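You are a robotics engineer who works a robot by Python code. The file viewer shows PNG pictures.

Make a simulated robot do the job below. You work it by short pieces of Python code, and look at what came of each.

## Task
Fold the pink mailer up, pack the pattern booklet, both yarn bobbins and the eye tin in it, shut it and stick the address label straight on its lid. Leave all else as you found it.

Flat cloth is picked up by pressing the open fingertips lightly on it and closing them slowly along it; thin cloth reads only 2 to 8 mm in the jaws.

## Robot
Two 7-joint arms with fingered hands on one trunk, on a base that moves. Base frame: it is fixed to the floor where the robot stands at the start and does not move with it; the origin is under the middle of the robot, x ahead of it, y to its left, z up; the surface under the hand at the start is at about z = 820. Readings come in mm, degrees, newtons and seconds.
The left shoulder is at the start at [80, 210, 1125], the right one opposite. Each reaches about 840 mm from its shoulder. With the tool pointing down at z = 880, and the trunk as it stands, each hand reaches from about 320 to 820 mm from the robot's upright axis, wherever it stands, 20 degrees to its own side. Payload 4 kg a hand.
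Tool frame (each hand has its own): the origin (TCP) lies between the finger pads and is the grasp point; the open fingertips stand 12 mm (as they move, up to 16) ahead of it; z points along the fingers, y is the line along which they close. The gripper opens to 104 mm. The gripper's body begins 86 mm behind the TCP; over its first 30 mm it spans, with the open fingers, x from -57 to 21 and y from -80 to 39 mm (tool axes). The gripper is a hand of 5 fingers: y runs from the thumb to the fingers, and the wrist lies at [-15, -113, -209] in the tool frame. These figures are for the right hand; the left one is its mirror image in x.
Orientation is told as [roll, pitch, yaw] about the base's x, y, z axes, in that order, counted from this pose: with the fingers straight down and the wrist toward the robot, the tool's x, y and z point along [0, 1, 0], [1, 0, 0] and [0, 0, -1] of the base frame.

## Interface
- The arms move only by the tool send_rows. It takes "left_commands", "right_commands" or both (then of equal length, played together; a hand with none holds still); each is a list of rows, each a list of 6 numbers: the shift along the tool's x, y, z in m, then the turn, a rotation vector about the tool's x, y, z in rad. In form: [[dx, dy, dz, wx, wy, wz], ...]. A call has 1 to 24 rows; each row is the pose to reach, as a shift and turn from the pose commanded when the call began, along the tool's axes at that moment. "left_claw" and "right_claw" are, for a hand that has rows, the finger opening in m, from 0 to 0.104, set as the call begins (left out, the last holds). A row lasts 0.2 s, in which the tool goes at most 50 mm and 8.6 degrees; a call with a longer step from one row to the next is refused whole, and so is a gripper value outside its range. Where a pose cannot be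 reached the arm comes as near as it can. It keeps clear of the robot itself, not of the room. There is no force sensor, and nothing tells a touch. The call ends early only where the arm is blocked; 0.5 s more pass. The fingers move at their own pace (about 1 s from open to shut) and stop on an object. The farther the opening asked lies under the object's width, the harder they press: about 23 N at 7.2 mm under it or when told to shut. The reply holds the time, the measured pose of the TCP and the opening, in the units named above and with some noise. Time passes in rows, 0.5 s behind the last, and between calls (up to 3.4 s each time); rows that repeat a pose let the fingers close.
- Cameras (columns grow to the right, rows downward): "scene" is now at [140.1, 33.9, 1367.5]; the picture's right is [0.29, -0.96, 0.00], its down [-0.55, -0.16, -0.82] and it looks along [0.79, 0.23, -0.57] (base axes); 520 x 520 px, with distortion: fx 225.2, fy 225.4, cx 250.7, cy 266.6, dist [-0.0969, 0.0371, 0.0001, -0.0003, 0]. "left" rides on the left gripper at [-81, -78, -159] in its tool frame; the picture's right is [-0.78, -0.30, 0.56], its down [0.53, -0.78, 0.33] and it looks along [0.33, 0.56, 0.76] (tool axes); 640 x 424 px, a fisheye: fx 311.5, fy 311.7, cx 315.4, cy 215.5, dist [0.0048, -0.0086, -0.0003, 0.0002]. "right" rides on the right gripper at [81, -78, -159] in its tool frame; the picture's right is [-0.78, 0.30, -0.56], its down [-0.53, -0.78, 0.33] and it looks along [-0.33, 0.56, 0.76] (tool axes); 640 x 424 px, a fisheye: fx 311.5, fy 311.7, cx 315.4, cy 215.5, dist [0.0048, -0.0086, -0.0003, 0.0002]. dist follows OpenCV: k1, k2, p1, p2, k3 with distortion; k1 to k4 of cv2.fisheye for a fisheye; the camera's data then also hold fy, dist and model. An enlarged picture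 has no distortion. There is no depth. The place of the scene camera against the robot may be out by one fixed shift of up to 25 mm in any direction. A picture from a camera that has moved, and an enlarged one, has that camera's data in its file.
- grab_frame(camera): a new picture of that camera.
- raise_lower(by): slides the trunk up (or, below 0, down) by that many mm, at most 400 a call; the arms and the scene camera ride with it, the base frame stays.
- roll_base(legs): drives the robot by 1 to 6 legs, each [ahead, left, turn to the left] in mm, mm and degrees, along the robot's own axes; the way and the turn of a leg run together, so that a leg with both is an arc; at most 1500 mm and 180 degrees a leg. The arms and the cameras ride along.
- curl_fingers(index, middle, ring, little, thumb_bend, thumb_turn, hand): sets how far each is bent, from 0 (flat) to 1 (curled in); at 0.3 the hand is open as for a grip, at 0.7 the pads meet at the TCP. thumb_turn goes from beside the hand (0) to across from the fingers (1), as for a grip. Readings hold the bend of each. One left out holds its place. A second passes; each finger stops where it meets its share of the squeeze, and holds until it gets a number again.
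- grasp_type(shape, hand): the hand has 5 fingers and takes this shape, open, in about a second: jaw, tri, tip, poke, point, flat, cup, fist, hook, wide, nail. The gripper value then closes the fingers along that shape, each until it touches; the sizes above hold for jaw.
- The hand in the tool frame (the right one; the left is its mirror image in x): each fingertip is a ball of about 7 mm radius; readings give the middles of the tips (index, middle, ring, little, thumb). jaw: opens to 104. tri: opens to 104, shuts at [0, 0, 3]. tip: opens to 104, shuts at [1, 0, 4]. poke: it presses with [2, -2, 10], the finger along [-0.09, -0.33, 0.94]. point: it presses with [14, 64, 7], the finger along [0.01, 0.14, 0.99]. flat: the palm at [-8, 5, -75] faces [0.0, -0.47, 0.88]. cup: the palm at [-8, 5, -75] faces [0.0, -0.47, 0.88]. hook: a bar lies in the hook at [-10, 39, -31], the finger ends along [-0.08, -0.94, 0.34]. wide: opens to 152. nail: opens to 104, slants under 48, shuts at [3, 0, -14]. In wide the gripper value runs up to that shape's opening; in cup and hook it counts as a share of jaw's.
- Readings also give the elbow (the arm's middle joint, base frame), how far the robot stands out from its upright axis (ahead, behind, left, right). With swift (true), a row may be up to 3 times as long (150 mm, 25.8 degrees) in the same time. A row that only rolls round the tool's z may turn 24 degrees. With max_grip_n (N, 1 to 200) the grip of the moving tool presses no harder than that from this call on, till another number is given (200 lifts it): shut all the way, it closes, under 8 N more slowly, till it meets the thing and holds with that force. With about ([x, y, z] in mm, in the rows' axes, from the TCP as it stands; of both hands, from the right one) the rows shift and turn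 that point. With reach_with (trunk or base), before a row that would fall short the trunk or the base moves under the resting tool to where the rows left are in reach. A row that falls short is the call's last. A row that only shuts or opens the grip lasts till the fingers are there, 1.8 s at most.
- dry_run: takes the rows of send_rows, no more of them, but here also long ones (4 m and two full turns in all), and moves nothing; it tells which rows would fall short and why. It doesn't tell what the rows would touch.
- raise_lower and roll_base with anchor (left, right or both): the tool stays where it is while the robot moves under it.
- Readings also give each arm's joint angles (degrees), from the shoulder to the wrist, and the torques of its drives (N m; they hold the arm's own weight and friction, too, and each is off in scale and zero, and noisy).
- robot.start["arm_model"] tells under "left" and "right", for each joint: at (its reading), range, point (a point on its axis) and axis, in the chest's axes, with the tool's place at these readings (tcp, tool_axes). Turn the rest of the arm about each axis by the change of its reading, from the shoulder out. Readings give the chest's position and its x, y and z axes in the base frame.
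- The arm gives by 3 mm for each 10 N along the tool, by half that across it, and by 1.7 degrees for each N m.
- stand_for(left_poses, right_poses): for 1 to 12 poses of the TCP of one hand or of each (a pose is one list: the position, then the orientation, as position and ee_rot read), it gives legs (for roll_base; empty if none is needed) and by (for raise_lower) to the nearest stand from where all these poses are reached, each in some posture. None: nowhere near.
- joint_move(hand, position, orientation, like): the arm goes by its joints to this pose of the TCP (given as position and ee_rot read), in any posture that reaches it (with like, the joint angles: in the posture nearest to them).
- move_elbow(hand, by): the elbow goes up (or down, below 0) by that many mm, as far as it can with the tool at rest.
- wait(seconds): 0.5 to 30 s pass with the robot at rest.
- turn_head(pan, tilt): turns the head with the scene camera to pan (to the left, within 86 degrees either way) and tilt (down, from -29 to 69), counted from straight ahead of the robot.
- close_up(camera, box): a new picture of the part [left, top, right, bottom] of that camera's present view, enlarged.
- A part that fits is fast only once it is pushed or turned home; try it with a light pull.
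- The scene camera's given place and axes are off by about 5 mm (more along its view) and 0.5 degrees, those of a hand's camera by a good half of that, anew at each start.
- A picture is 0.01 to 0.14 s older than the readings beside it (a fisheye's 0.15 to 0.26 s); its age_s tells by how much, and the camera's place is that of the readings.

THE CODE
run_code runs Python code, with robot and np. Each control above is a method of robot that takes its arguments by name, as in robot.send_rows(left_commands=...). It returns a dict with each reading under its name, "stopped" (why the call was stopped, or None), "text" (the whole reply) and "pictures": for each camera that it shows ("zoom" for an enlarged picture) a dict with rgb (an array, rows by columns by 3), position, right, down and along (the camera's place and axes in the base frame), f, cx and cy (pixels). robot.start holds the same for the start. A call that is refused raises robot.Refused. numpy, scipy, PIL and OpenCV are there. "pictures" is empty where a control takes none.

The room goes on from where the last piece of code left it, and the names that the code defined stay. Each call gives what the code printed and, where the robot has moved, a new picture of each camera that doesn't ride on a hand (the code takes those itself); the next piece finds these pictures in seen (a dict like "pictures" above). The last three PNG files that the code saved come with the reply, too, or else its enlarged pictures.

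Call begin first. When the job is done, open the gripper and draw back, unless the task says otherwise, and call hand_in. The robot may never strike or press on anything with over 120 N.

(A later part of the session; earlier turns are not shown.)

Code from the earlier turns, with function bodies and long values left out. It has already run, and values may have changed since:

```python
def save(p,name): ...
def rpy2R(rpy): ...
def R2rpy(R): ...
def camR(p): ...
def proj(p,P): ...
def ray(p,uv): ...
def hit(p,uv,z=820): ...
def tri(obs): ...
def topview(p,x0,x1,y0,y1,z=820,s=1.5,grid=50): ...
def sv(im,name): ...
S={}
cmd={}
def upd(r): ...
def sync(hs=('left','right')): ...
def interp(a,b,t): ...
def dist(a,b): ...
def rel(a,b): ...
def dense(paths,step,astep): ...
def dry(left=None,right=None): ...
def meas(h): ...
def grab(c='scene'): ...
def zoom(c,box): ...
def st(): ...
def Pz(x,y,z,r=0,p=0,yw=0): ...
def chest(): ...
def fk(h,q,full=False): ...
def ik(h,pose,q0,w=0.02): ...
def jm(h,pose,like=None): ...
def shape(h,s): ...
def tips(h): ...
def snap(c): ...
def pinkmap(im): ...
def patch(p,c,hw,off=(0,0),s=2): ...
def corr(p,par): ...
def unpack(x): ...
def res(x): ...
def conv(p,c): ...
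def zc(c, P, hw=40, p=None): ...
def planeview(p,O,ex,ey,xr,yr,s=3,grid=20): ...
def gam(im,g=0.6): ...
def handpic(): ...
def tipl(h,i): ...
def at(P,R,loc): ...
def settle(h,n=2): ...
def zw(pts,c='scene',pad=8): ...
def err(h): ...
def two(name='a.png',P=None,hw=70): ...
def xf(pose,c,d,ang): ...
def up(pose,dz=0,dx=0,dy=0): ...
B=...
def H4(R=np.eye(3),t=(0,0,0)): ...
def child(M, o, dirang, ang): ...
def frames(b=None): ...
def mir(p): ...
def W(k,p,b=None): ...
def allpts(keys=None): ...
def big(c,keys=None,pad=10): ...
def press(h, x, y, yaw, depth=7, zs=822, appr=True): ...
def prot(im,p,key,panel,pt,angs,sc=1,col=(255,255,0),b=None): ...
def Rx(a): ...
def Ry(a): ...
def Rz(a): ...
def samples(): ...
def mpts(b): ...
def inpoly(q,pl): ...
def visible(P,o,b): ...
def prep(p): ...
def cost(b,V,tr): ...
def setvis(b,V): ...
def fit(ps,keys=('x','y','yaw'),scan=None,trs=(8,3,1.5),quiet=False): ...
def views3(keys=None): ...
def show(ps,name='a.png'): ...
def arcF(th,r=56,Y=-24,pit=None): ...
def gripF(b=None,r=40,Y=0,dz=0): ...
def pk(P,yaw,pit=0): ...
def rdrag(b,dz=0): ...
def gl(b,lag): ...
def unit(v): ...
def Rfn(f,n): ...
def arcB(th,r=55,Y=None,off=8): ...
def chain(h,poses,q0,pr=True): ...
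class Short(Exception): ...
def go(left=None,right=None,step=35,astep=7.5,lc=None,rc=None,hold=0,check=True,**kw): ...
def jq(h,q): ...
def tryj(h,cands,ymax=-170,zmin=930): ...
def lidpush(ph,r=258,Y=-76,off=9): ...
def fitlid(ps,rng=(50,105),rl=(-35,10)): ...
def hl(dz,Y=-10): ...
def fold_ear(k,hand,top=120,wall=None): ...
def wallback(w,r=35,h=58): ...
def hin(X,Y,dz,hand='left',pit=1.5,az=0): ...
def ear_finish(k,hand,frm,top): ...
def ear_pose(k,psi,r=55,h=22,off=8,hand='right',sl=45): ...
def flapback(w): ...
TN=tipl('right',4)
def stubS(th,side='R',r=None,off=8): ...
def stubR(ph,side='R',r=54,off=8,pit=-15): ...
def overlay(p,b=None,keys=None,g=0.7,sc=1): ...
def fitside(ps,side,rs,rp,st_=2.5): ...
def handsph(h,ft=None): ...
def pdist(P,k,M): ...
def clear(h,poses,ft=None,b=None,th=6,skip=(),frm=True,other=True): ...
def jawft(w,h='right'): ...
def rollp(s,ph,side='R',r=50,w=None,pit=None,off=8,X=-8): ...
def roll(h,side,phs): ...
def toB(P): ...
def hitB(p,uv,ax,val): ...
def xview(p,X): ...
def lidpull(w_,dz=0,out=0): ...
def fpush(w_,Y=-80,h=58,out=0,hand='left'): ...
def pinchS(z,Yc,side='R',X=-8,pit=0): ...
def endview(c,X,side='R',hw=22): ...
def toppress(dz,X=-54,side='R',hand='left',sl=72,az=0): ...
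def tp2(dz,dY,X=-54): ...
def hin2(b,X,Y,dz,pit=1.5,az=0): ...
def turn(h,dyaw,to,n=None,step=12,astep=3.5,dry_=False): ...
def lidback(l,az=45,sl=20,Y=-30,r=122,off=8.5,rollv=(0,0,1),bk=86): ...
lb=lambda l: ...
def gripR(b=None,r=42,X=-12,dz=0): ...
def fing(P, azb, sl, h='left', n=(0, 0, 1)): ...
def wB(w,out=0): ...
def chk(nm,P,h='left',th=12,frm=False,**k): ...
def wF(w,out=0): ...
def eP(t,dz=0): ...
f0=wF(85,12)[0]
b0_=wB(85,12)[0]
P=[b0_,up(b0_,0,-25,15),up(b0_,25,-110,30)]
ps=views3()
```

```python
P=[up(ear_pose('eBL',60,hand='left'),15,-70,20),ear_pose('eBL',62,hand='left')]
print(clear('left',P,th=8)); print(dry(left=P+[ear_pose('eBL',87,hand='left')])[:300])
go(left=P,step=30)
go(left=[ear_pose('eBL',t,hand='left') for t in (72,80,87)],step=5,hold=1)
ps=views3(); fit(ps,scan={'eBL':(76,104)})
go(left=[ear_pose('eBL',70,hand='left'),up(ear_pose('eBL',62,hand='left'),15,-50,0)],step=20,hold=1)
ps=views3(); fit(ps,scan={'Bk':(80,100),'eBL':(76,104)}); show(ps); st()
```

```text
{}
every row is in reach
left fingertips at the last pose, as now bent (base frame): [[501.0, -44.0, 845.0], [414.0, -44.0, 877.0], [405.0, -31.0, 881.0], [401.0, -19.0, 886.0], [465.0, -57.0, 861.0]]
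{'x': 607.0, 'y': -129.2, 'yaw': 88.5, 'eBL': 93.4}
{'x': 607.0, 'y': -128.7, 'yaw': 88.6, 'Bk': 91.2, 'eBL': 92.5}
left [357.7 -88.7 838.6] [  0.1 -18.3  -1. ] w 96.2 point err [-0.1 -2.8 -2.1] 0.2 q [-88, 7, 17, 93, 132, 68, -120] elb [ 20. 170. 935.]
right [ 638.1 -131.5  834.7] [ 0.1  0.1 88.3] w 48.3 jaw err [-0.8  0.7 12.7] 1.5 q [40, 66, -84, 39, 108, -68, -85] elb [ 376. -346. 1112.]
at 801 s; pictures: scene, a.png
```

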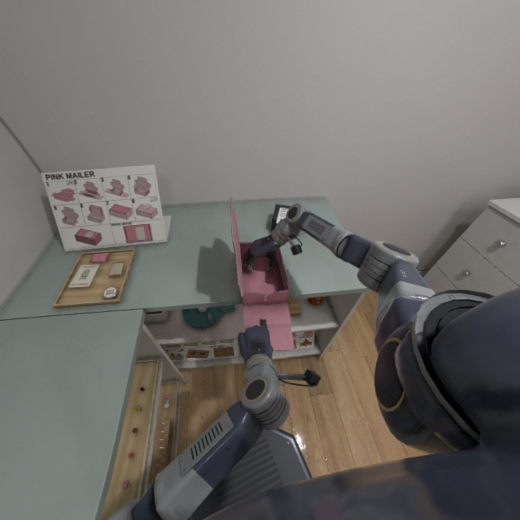

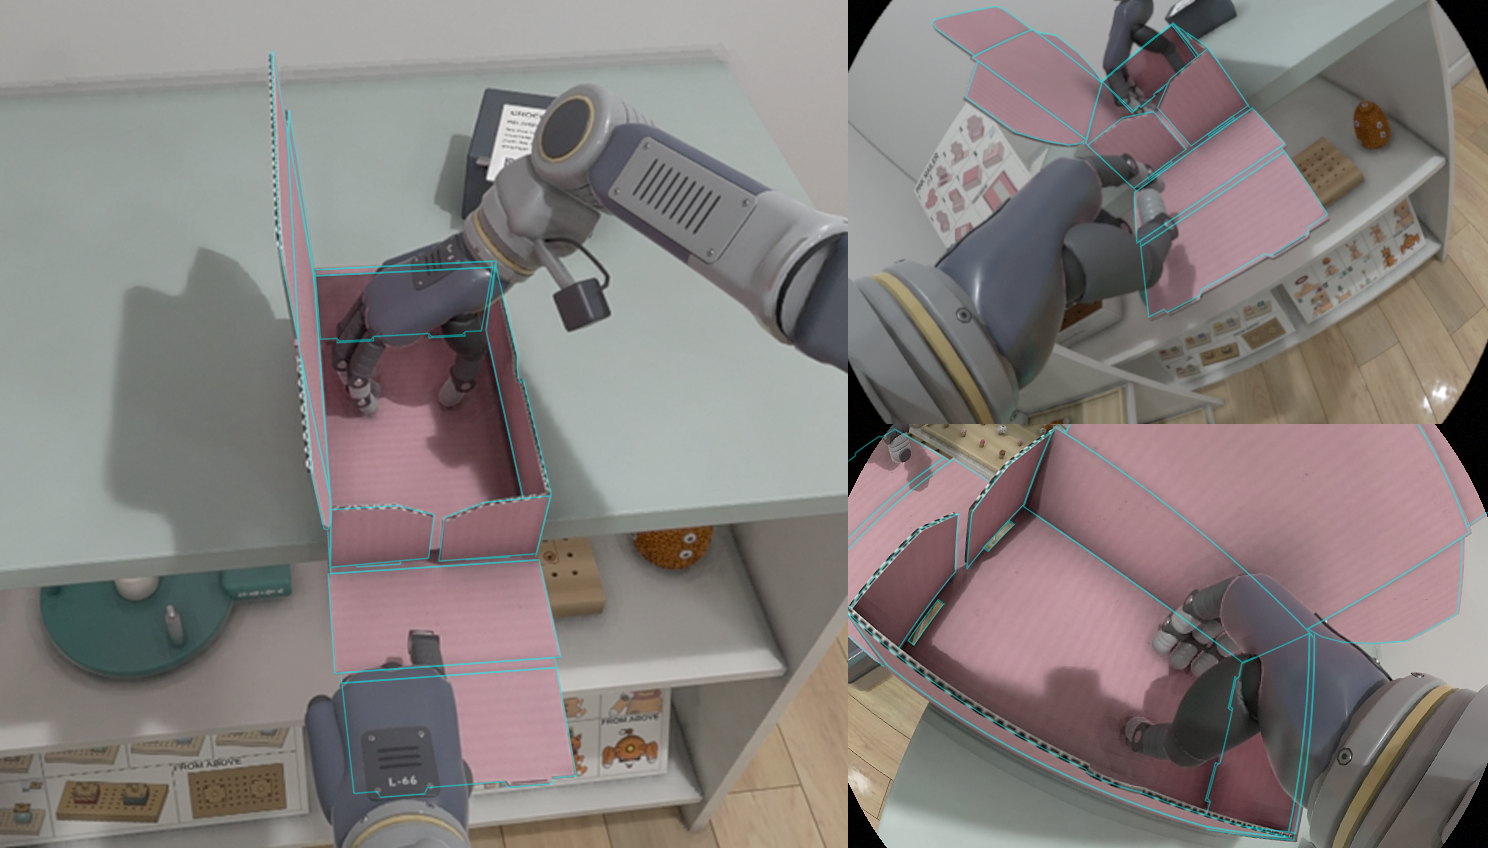

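```python
go(left=up(cmd['left'],50,-40,50),step=30)
shape('left','nail'); go(lc=46,hold=3); print(np.round(S['left_fingertips'],1).tolist(),TN)
ths=(0,10,25,45,70,90)
P=[(stubS(t,'L'),{**B,'sL':t}) for t in ths]
pre=stubS(0,'L',r=190,off=9)
chk('lift',[(pre,B)]+P,th=10)
P2=[(stubR(p,'L'),{**B,'sL':90,'aL':p/2,'bL':p/2}) for p in (0,20,40,60,80,90)]
chk('over',P2,th=10)
A=[up(pre,60,-10,20),pre]; print(clear('left',A,th=10)); print(dry(left=A+[p[0] for p in P+P2])[:400]); print(np.round(pre[0]),np.round(R2rpy(pre[1])))
```

```text
[[-1.0, 30.2, -13.9], [8.4, -3.8, -47.4], [24.9, -6.8, -54.7], [36.4, -7.9, -61.8], [-1.5, -31.4, -15.4]] [  1.4 -29.8 -14.8]
lift {'bL': (-9, 'f3', 5)} every row is in reach
over {'bL': (-2, 'thb', 5), 'otherhand': (-12, 'f0', 5)} every row is in reach
{'bL': (8, 'tip0', 1)}
every row is in reach
left fingertips at the last pose, as now bent (base frame): [[623.0, -44.0, 922.0], [581.0, -39.0, 945.0], [574.0, -24.0, 952.0], [570.0, -13.0, 959.0], [564.0, -51.0, 907.0]]
[ 331. -140.  811.] [ -0. -25. -36.]
at 805 s; pictures: scene
```

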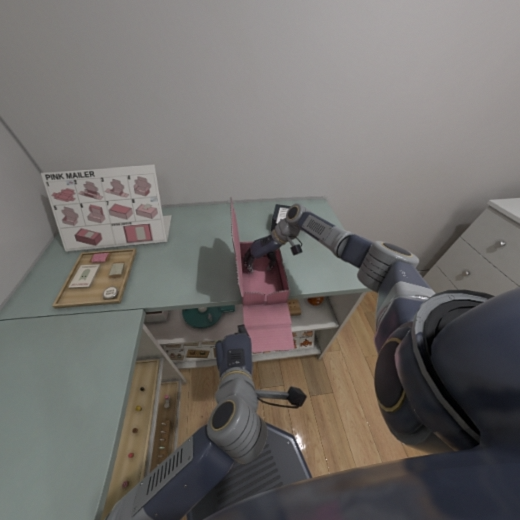

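```python
go(right=[hin(-3,-32,6,'right'),hin(-3,-42,6,'right')],step=12); go(right=hin(-3,-42,-12,'right'),step=6)
go(left=A,step=30,hold=1)
go(left=stubS(0,'L',off=10),step=12,hold=1)
go(left=[stubS(t,'L') for t in (4,8,12)],step=6,hold=1)
B['sL']=10; ps=views3(); fit(ps,scan={'sL':(0,20)}); show(ps); st()
```

```text
{'x': 607.2, 'y': -128.2, 'yaw': 88.6, 'sL': 12.4}
left [ 387.6 -140.   839.9] [  0.3 -23.7 -30.6] w 45.5 nail err [ 0.5 -2.  -0.2] 0.3 q [-1, 15, -72, 90, 158, 43, -137] elb [ 82. 225. 940.]
right [ 647.5 -135.7  833.8] [-0.1  0.1 88.3] w 53.3 jaw err [-1.4 -3.  11.8] 1.4 q [37, 67, -83, 34, 110, -69, -87] elb [ 384. -334. 1116.]
at 816 s; pictures: scene, a.png
```

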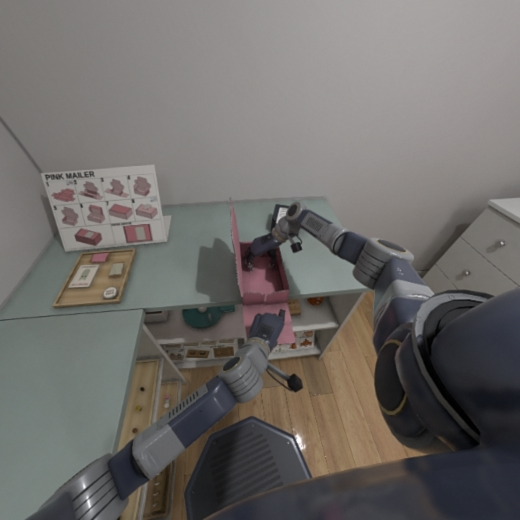

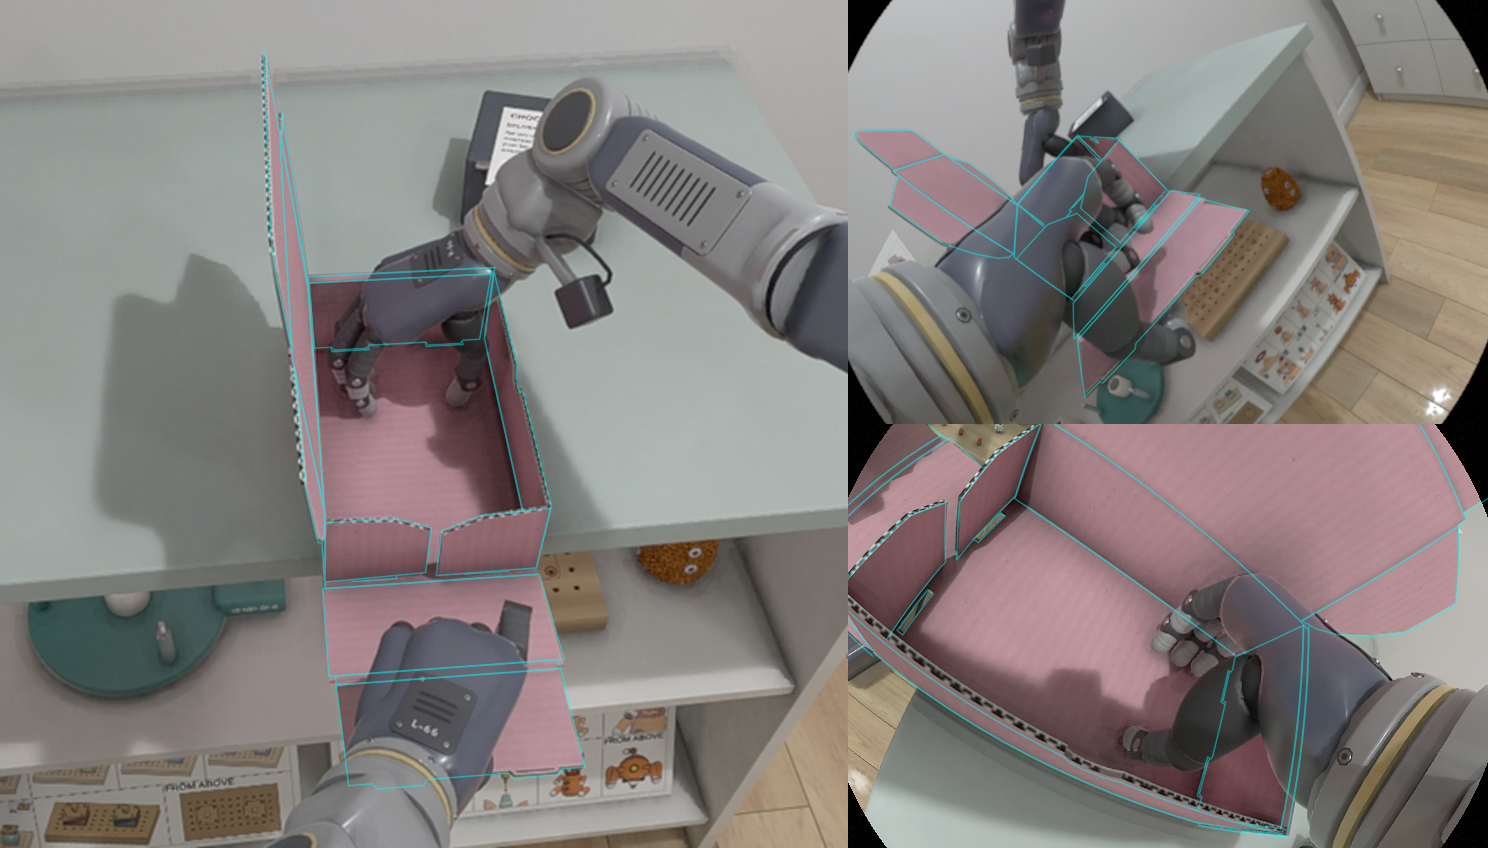

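```python
go(left=[stubS(t,'L') for t in np.arange(18,73,6)],step=13,hold=1)
B['sL']=70; ps=views3(); fitside(ps,'L',(55,85),(0,36)); fit(ps); show(ps); st()
```

```text
[(-548, np.float64(67.5), np.float64(12.0)), (-541, np.float64(65.0), np.float64(20.0)), (-540, np.float64(67.5), np.float64(16.0)), (-540, np.float64(65.0), np.float64(16.0))]
{'x': 606.9, 'y': -128.9, 'yaw': 88.5}
left [ 479.5 -127.   939.7] [  0.  -17.3  -1.6] w 46.1 nail err [ 1.6 -3.3  0.1] 0.4 q [-37, 37, -38, 80, 158, 79, -125] elb [183. 138. 984.]
right [ 649.8 -133.2  834.2] [-0.  -0.3 88.4] w 50.5 jaw err [ 0.9 -0.5 12.2] 1.8 q [37, 67, -83, 34, 110, -69, -87] elb [ 384. -334. 1116.]
at 821 s; pictures: scene, a.png
```

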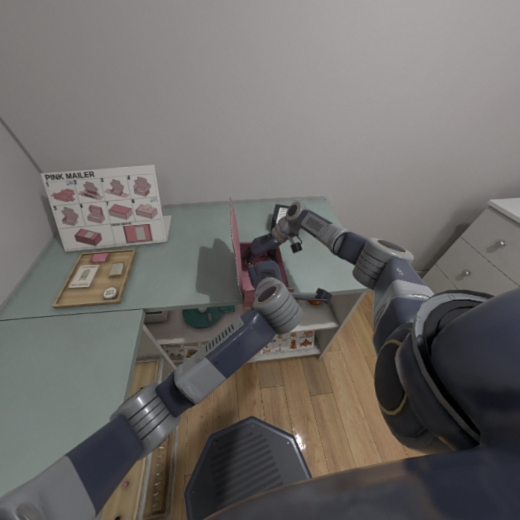

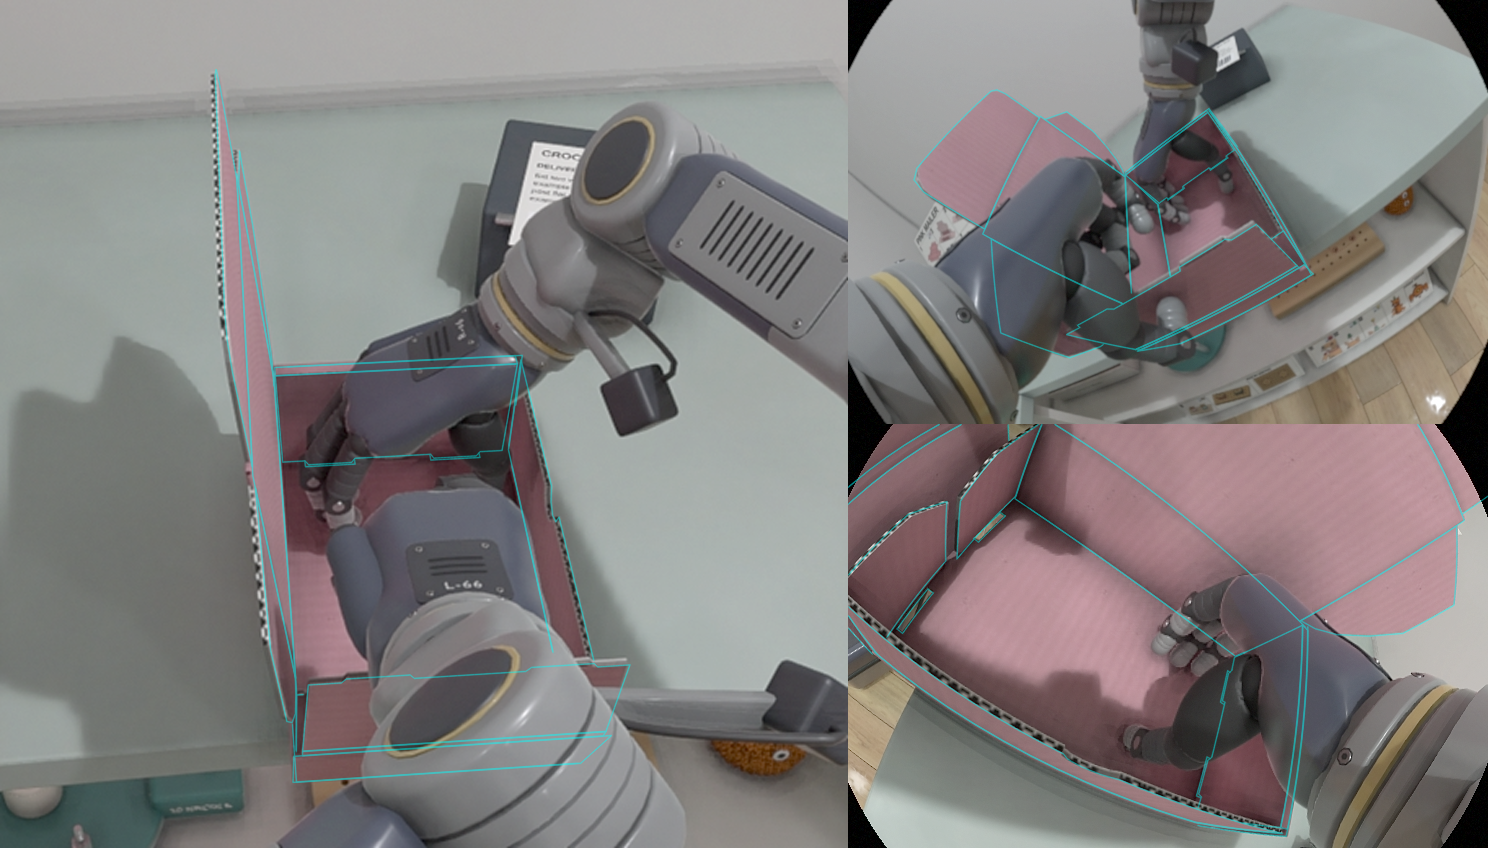

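```python
go(left=[stubS(t,'L') for t in (78,84,90)]+[stubR(p,'L') for p in (10,20,30,40,50)],step=9,hold=1)
ps=views3(); fitside(ps,'L',(80,92.5),(30,76)); print(np.round(err('left'),1),np.round(err('right'),1)); show(ps,'b.png')
go(left=[stubR(p,'L') for p in (60,70,80)],step=7,hold=1)
ps=views3(); fitside(ps,'L',(80,92.5),(60,104)); fit(ps); show(ps); st()
```

```text
[(-470, np.float64(92.5), np.float64(46.0)), (-468, np.float64(92.5), np.float64(50.0)), (-465, np.float64(92.5), np.float64(34.0)), (-464, np.float64(92.5), np.float64(42.0))]
[ 0.9 -3.8  1.1] [-0.6 -2.  12.1]
[(-470, np.float64(92.5), np.float64(76.0)), (-466, np.float64(92.5), np.float64(80.0)), (-461, np.float64(92.5), np.float64(72.0)), (-455, np.float64(92.5), np.float64(84.0))]
{'x': 607.1, 'y': -129.3, 'yaw': 88.5}
left [ 582.8 -128.9  911.3] [ -0.  -15.2  -1.3] w 45.8 nail err [ 0.4 -2.   0.8] 0.3 q [-49, 47, -8, 52, 151, 59, -135] elb [ 196.   77. 1016.]
right [ 648.2 -134.2  834.1] [-0.2 -0.1 88.5] w 51.9 jaw err [-0.7 -1.5 12.1] 1.6 q [37, 67, -83, 34, 110, -69, -87] elb [ 384. -336. 1114.]
at 826 s; pictures: scene, b.png, a.png
```

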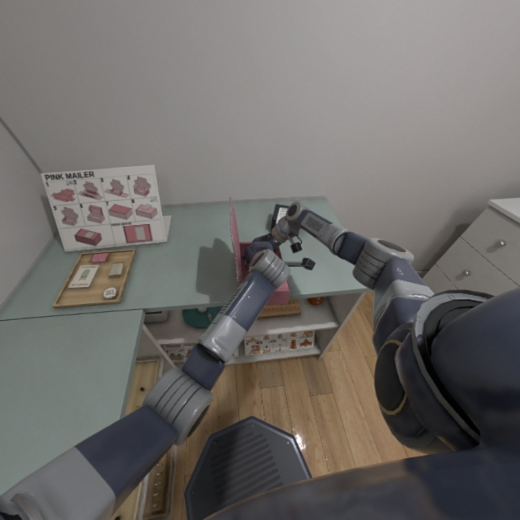

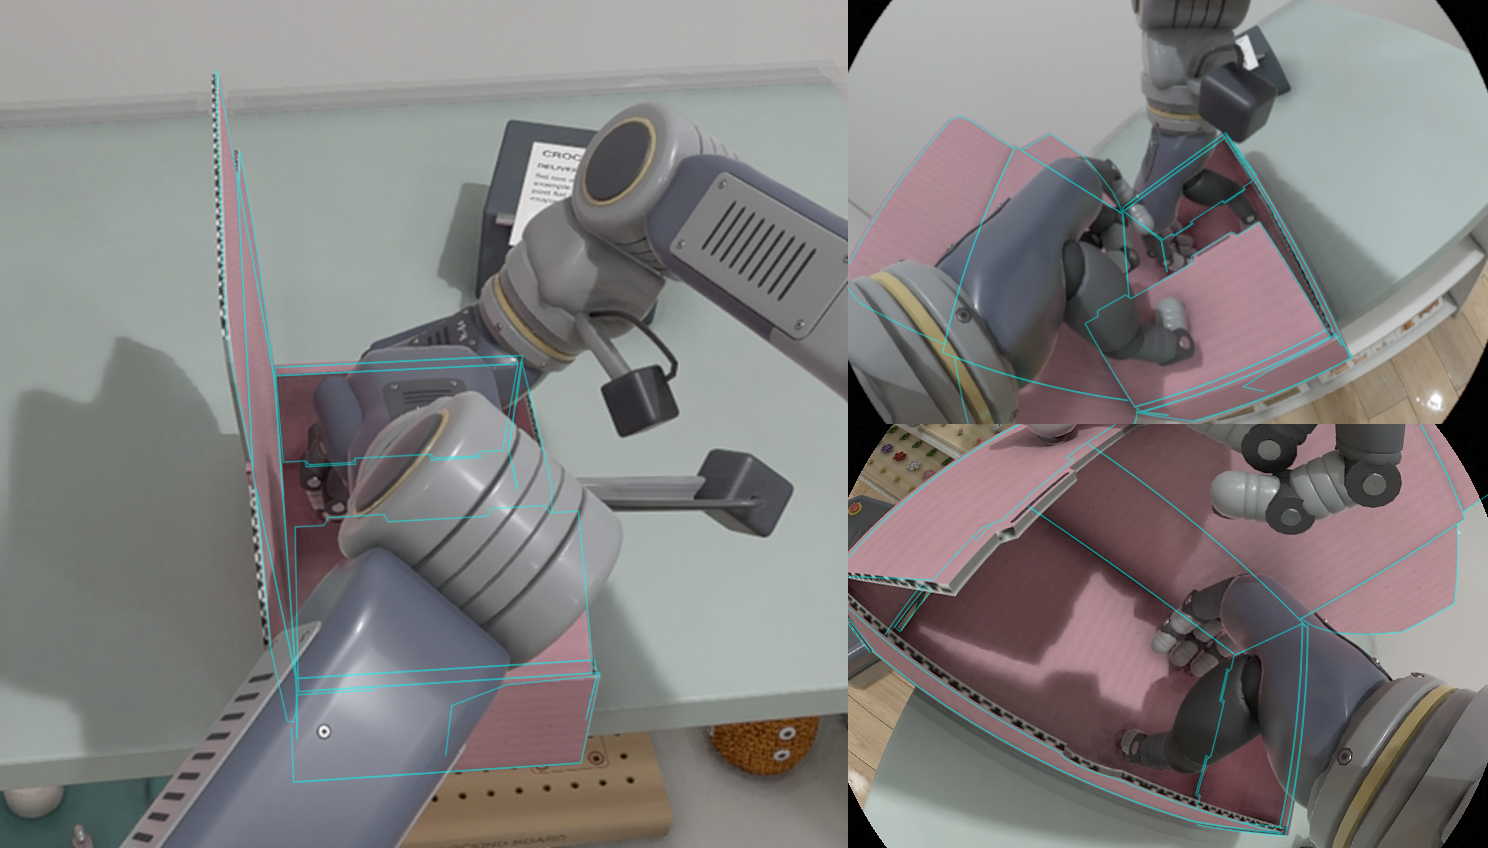

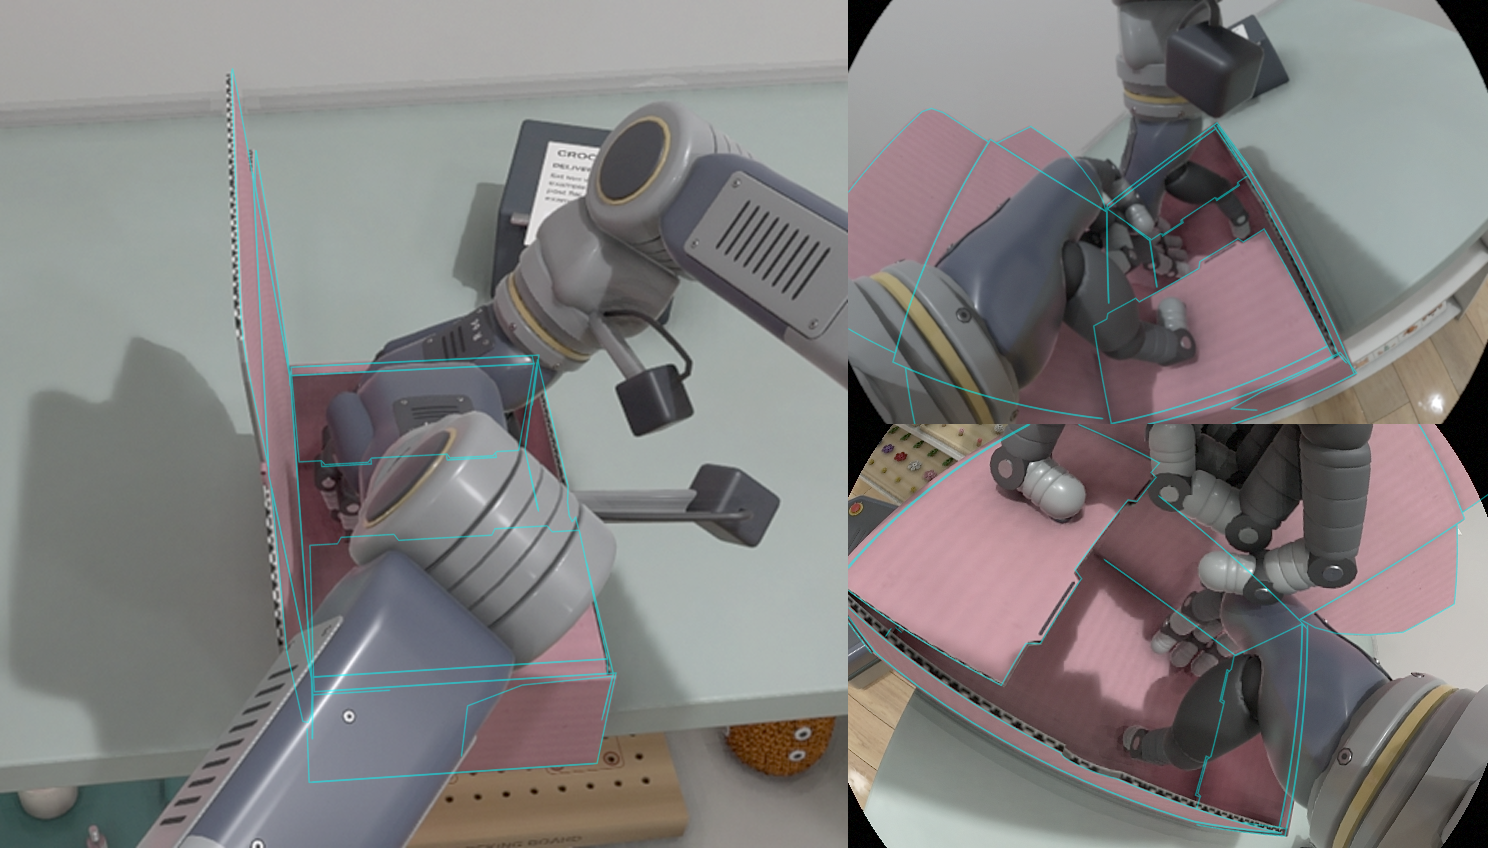

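```python
def stubX(s,ph,side='L',r=54,off=8,pit=-15):
    b={**B,'s'+side:s,'a'+side:ph/2,'b'+side:ph/2}; sg=1 if side=='R' else -1
    return at(W('b'+side,(r,0,-off),b),Rz(B['yaw']+sg*90)@rpy2R([0,pit,0]),TN*[sg,1,1])
go(left=[stubX(90,65),stubX(88,52),stubX(80,46),stubX(70,42),stubX(60,40),stubX(56,36,off=12)],step=12,hold=1)
ps=views3(); fitside(ps,'L',(50,85),(24,64))
go(left=up(cmd['left'],55,-10,0),step=25,hold=1)
shape('left','jaw'); go(lc=60,hold=2)
ps=views3(); fitside(ps,'L',(50,85),(24,64)); fit(ps,scan={'F':(80,98),'Bk':(80,98)}); show(ps); st()
```

```text
[(-523, np.float64(60.0), np.float64(36.0)), (-521, np.float64(62.5), np.float64(32.0)), (-519, np.float64(55.0), np.float64(48.0)), (-519, np.float64(62.5), np.float64(28.0))]
[(-506, np.float64(57.5), np.float64(44.0)), (-506, np.float64(57.5), np.float64(40.0)), (-505, np.float64(60.0), np.float64(36.0)), (-501, np.float64(55.0), np.float64(48.0))]
{'x': 606.9, 'y': -129.0, 'yaw': 88.5, 'F': 91.3, 'Bk': 91.1}
left [ 463.3 -127.3  991. ] [ -0.1 -15.3  -1.4] w 59.9 jaw err [ 0.2 -2.9 -0.5] 0.3 q [-56, 38, -9, 86, 149, 84, -140] elb [149.  86. 987.]
right [ 648.9 -133.1  834.9] [-0.1  0.1 88.5] w 51.9 jaw err [-0.  -0.4 12.9] 1.4 q [37, 67, -83, 34, 110, -69, -87] elb [ 383. -337. 1114.]
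at 833 s; pictures: scene, a.png
```

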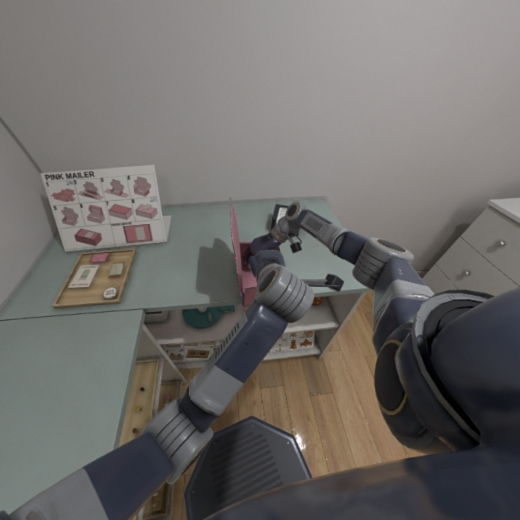

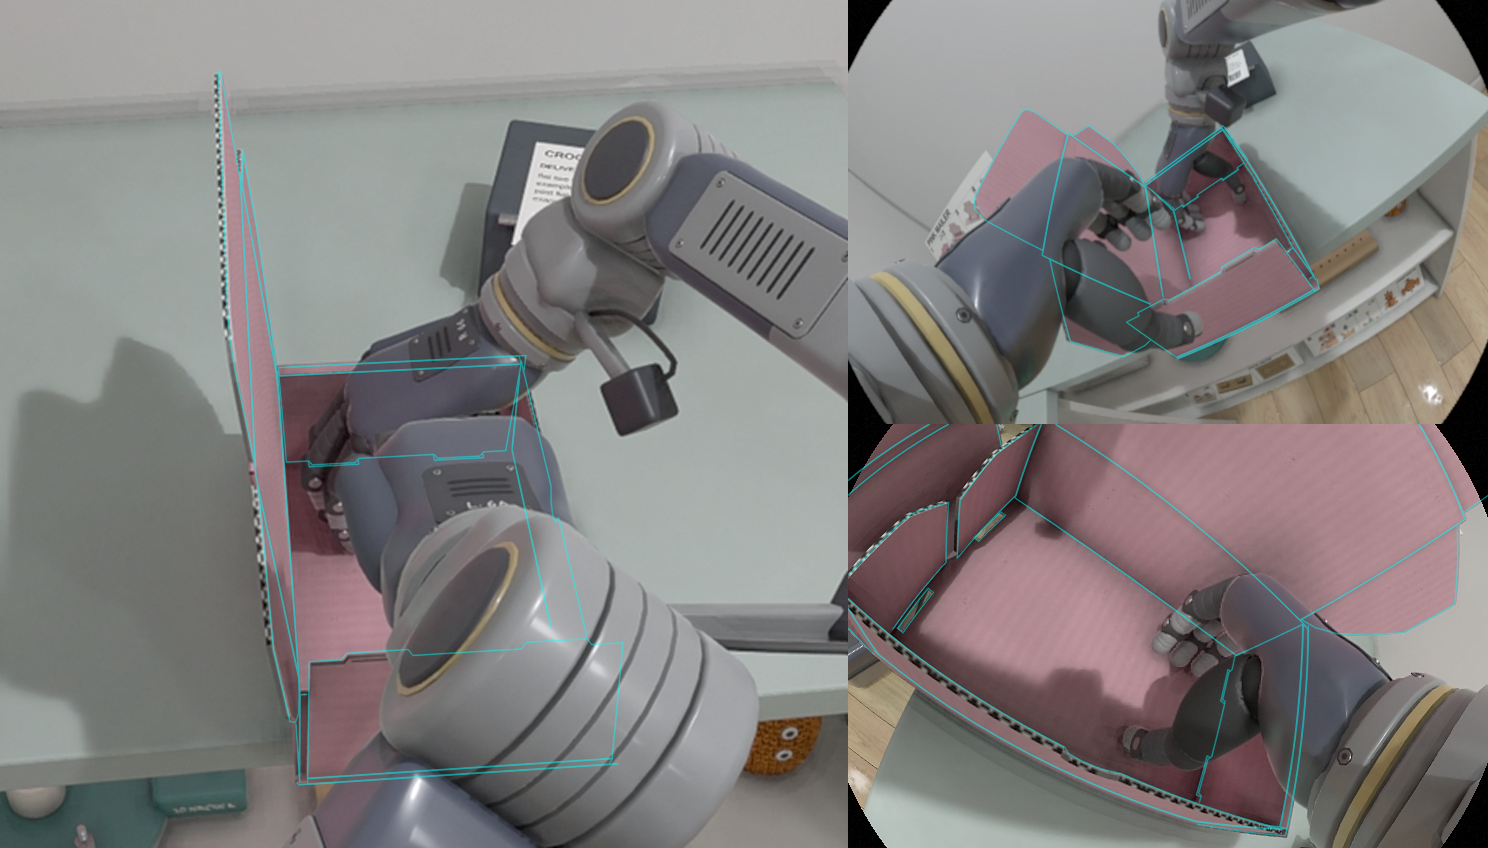

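```python
st_=[(58,42),(66,44),(76,46),(86,50),(90,60),(90,72),(90,85)]
P=[rollp(58,42,'L',off=25,pit=-32)]+[rollp(s,p,'L',pit=np.interp(s+p,[100,150],[-32,-25])) for s,p in st_]
chk('push',[(p[0],p[2]) for p in P],th=10)
for ph in (95,105,115,125,135,145,155,165,172,178):
    p,w,b=rollp(90,ph,'L'); print(ph,round(w),clear('left',[p],ft=jawft(w,'left'),b=b,frm=False,th=8))
A=[up(P[0][0],50,-25,0),P[0][0]]
A=[up(cmd['left'],0,-70,0)]+A
print(clear('left',A,th=10))
print(dry(left=A+[p[0] for p in P[1:]]+[rollp(90,ph,'L')[0] for ph in (95,115,135,155,178)]+[pinchS(21.5,-110.5,'L')])[:300])
```

```text
push {'bL': (-1, 'f1', 1), 'eFL': (9, 'tip4', 7), 'sL': (6, 'tip4', 7)} every row is in reach
95 53 {'eFL': (3, 'tip4', 0), 'sL': (1, 'tip4', 0), 'aL': (6, 'tip4', 0), 'bL': (0, 'tip1', 0)}
105 51 {'eFL': (3, 'tip4', 0), 'sL': (0, 'tip4', 0), 'aL': (6, 'tip4', 0), 'bL': (0, 'tip1', 0)}
115 49 {'eFL': (3, 'tip4', 0), 'sL': (0, 'tip4', 0), 'aL': (7, 'tip4', 0), 'bL': (0, 'tip1', 0)}
125 45 {'eFL': (2, 'tip4', 0), 'sL': (0, 'tip4', 0), 'aL': (6, 'thb', 0), 'bL': (0, 'tip1', 0)}
135 40 {'eFL': (2, 'tip4', 0), 'sL': (0, 'tip4', 0), 'aL': (5, 'thb', 0), 'bL': (0, 'tip1', 0)}
145 35 {'eFL': (2, 'tip4', 0), 'sL': (0, 'tip4', 0), 'aL': (5, 'thb', 0), 'bL': (0, 'tip1', 0)}
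155 28 {'eFL': (2, 'tip4', 0), 'sL': (0, 'tip4', 0), 'aL': (7, 'thb', 0), 'bL': (0, 'tip1', 0)}
165 21 {'eFL': (2, 'tip4', 0), 'sL': (0, 'tip4', 0), 'bL': (0, 'tip1', 0)}
172 15 {'eFL': (2, 'tip4', 0), 'eBL': (8, 'tip1', 0), 'sL': (0, 'tip4', 0), 'bL': (0, 'tip1', 0)}
178 10 {'eFL': (2, 'tip4', 0), 'eBL': (3, 'tip1', 0), 'sL': (0, 'tip4', 0), 'bL': (0, 'tip1', 0)}
{}
every row is in reach
left fingertips at the last pose, as now bent (base frame): [[549.0, -68.0, 842.0], [547.0, -51.0, 842.0], [545.0, -35.0, 846.0], [542.0, -20.0, 857.0], [473.0, -70.0, 843.0]]
at 833 s; pictures: scene
```

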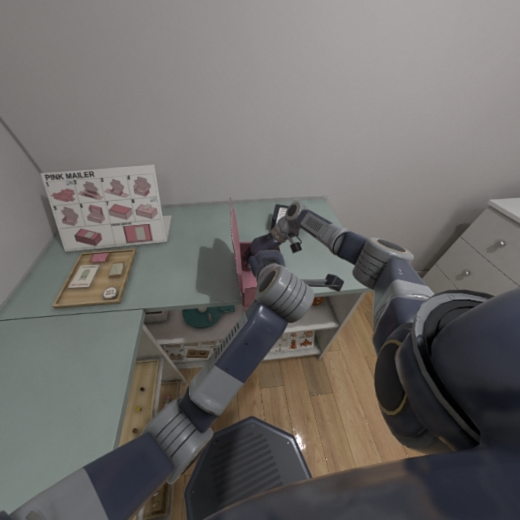

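```python
go(left=A,step=25,hold=1)
go(left=[p[0] for p in P[1:]],step=8,hold=1)
ps=views3(); fitside(ps,'L',(80,92.5),(64,104)); print(np.round(err('left'),1),np.round(err('right'),1)); show(ps,'b.png')
roll('left','L',(95,105,115,125,135))
ps=views3(); fitside(ps,'L',(80,92.5),(104,150)); fit(ps); show(ps); st()
```

```text
[(-516, np.float64(92.5), np.float64(80.0)), (-515, np.float64(92.5), np.float64(96.0)), (-515, np.float64(92.5), np.float64(92.0)), (-513, np.float64(92.5), np.float64(88.0))]
[ 0.  -1.9  1.4] [-0.2 -0.7 13.3]
95 52.8 49.9 [-0.6 -1.5  1.4] [ 0.5 -0.7 12.8]
105 51.2 52.1 [ 0.5 -2.7  0.6] [ 1.7 -2.2 12.6]
115 48.6 49.1 [ 0.1 -2.5 -0.1] [ 1.5 -2.2 12.6]
125 45.0 45.3 [ 0.  -2.7  1.2] [-0.3  0.6 13.4]
135 40.5 40.7 [ 0.2 -3.5  1.8] [ 0.5 -1.1 12.5]
[(-437, np.float64(92.5), np.float64(104.0)), (-434, np.float64(92.5), np.float64(108.0)), (-429, np.float64(92.5), np.float64(112.0)), (-427, np.float64(92.5), np.float64(128.0))]
{'x': 608.8, 'y': -129.9, 'yaw': 89.0}
left [ 513.  -138.   873.5] [ 0.1 -0.2 -1.6] w 40.7 jaw err [ 0.2 -3.5  1.8] 0.2 q [-54, 45, -1, 56, 158, 71, -140] elb [ 174.   64. 1008.]
right [ 649.4 -133.9  834.5] [ 0.  -0.1 88.3] w 51.9 jaw err [ 0.5 -1.1 12.5] 1.6 q [37, 67, -83, 34, 110, -69, -87] elb [ 383. -338. 1117.]
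at 845 s; pictures: scene, b.png, a.png
```

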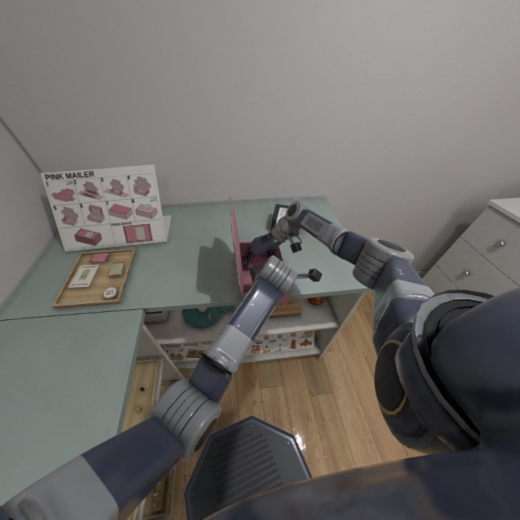

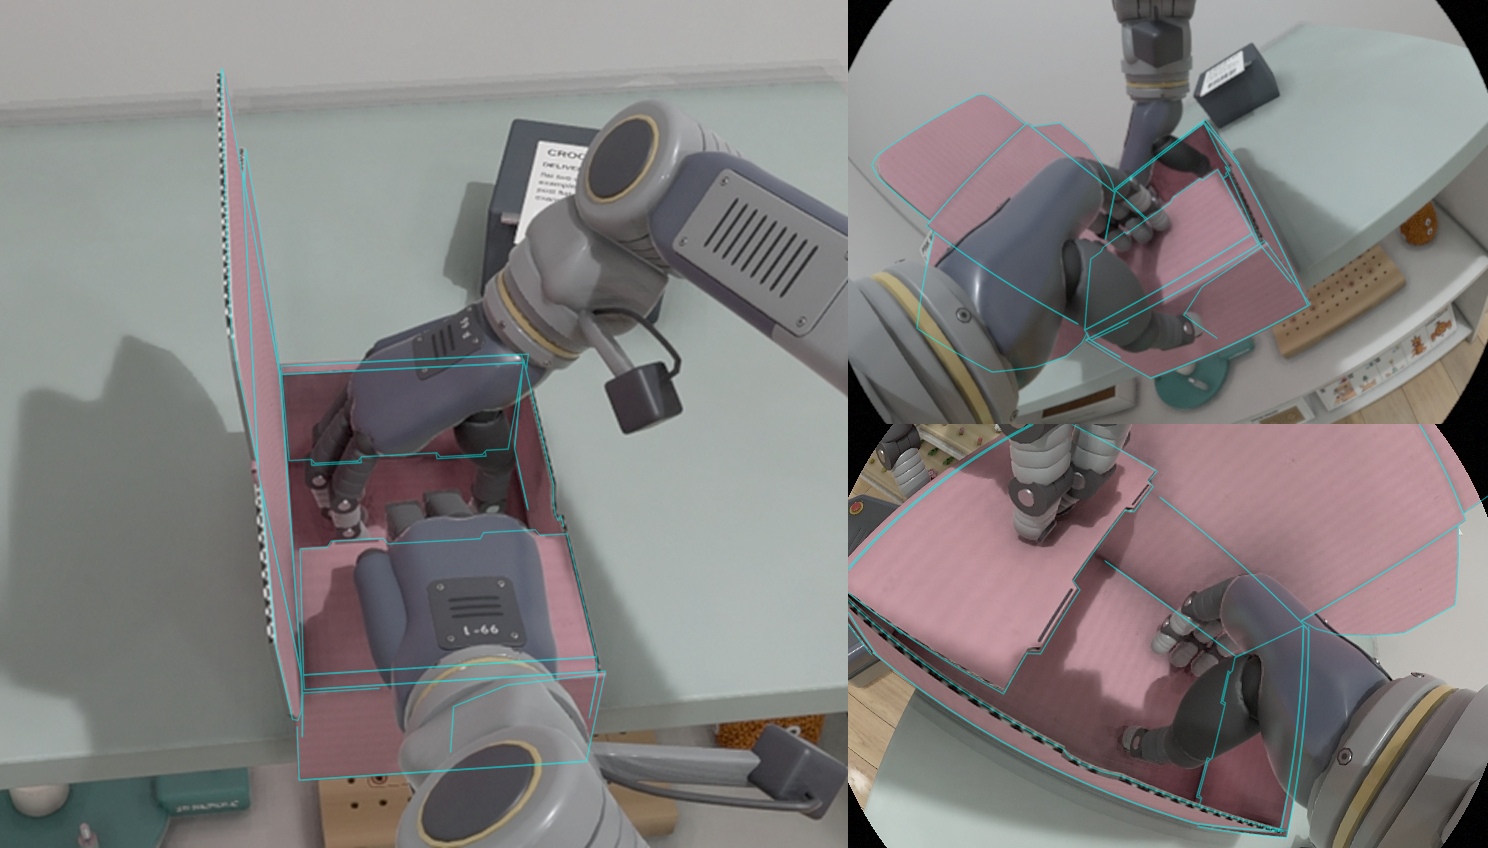

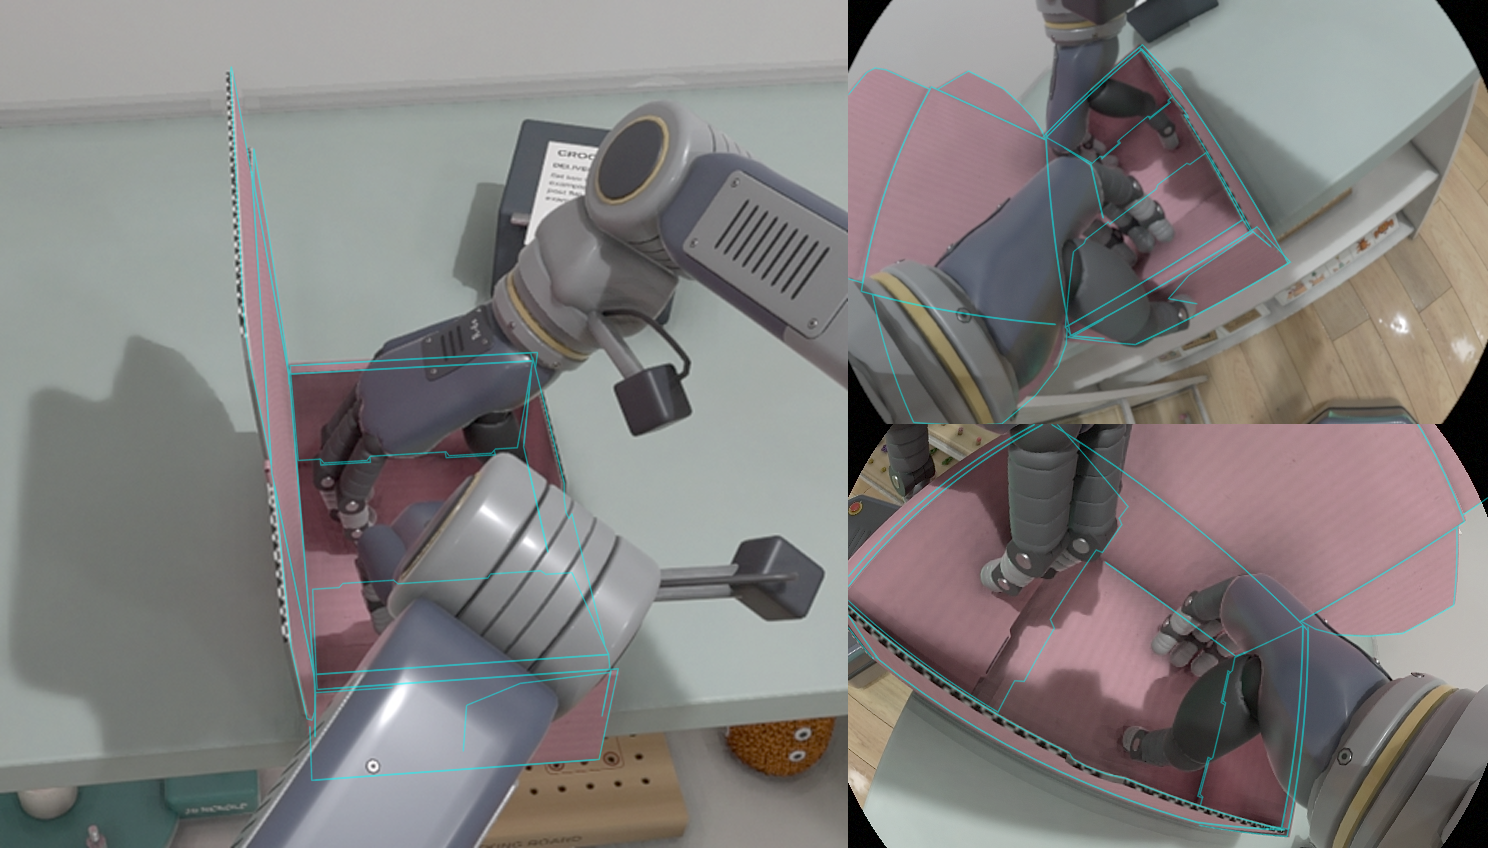

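```python
B.update(x=607.2,y=-129.2,yaw=88.5,sL=90)
roll('left','L',(145,155,165,172,178))
go(lc=6,hold=2,max_grip_n=15); print(S['left_grip_width'],np.round(toB(tips('left')),1).tolist())
B.update(aL=88,bL=88); ps=views3(); show(ps); st()
z=zc('right',W('base',(0,107,5)),70); sv(gam(z['rgb'],.6),'b.png')
```

```text
145 34.9 33.1 [-1.4 -2.9  2.9] [ 0.1 -1.3 12.3]
155 28.2 27.5 [-1.4 -3.8  4.2] [ 0.4 -1.4 12.6]
165 20.6 22.9 [-0.3 -4.8  4.7] [ 0.3 -1.1 12.5]
172 14.9 22.0 [ 2.5 -3.1  7.2] [ 0.  -1.4 12.6]
178 9.7 21.6 [ 4.5 -3.2  8.8] [ 0.4 -1.1 12.4]
21.4 [[-16.1, 88.8, 33.0], [0.4, 88.9, 33.1], [17.5, 89.4, 37.5], [32.6, 91.9, 50.4], [-10.7, 120.5, 33.8]]
left [ 500.6 -136.9  857.5] [-0.  -1.1 -1.5] w 21.4 jaw err [ 2.9 -2.6  8.4] 1.1 q [-57, 42, 3, 58, 154, 69, -140] elb [157.  63. 996.]
right [ 649.3 -134.2  834.5] [ 0.  -0.1 88. ] w 52.0 jaw err [ 0.4 -1.4 12.5] 1.7 q [37, 67, -83, 34, 110, -69, -87] elb [ 381. -334. 1118.]
at 851 s; pictures: scene, a.png, b.png
```

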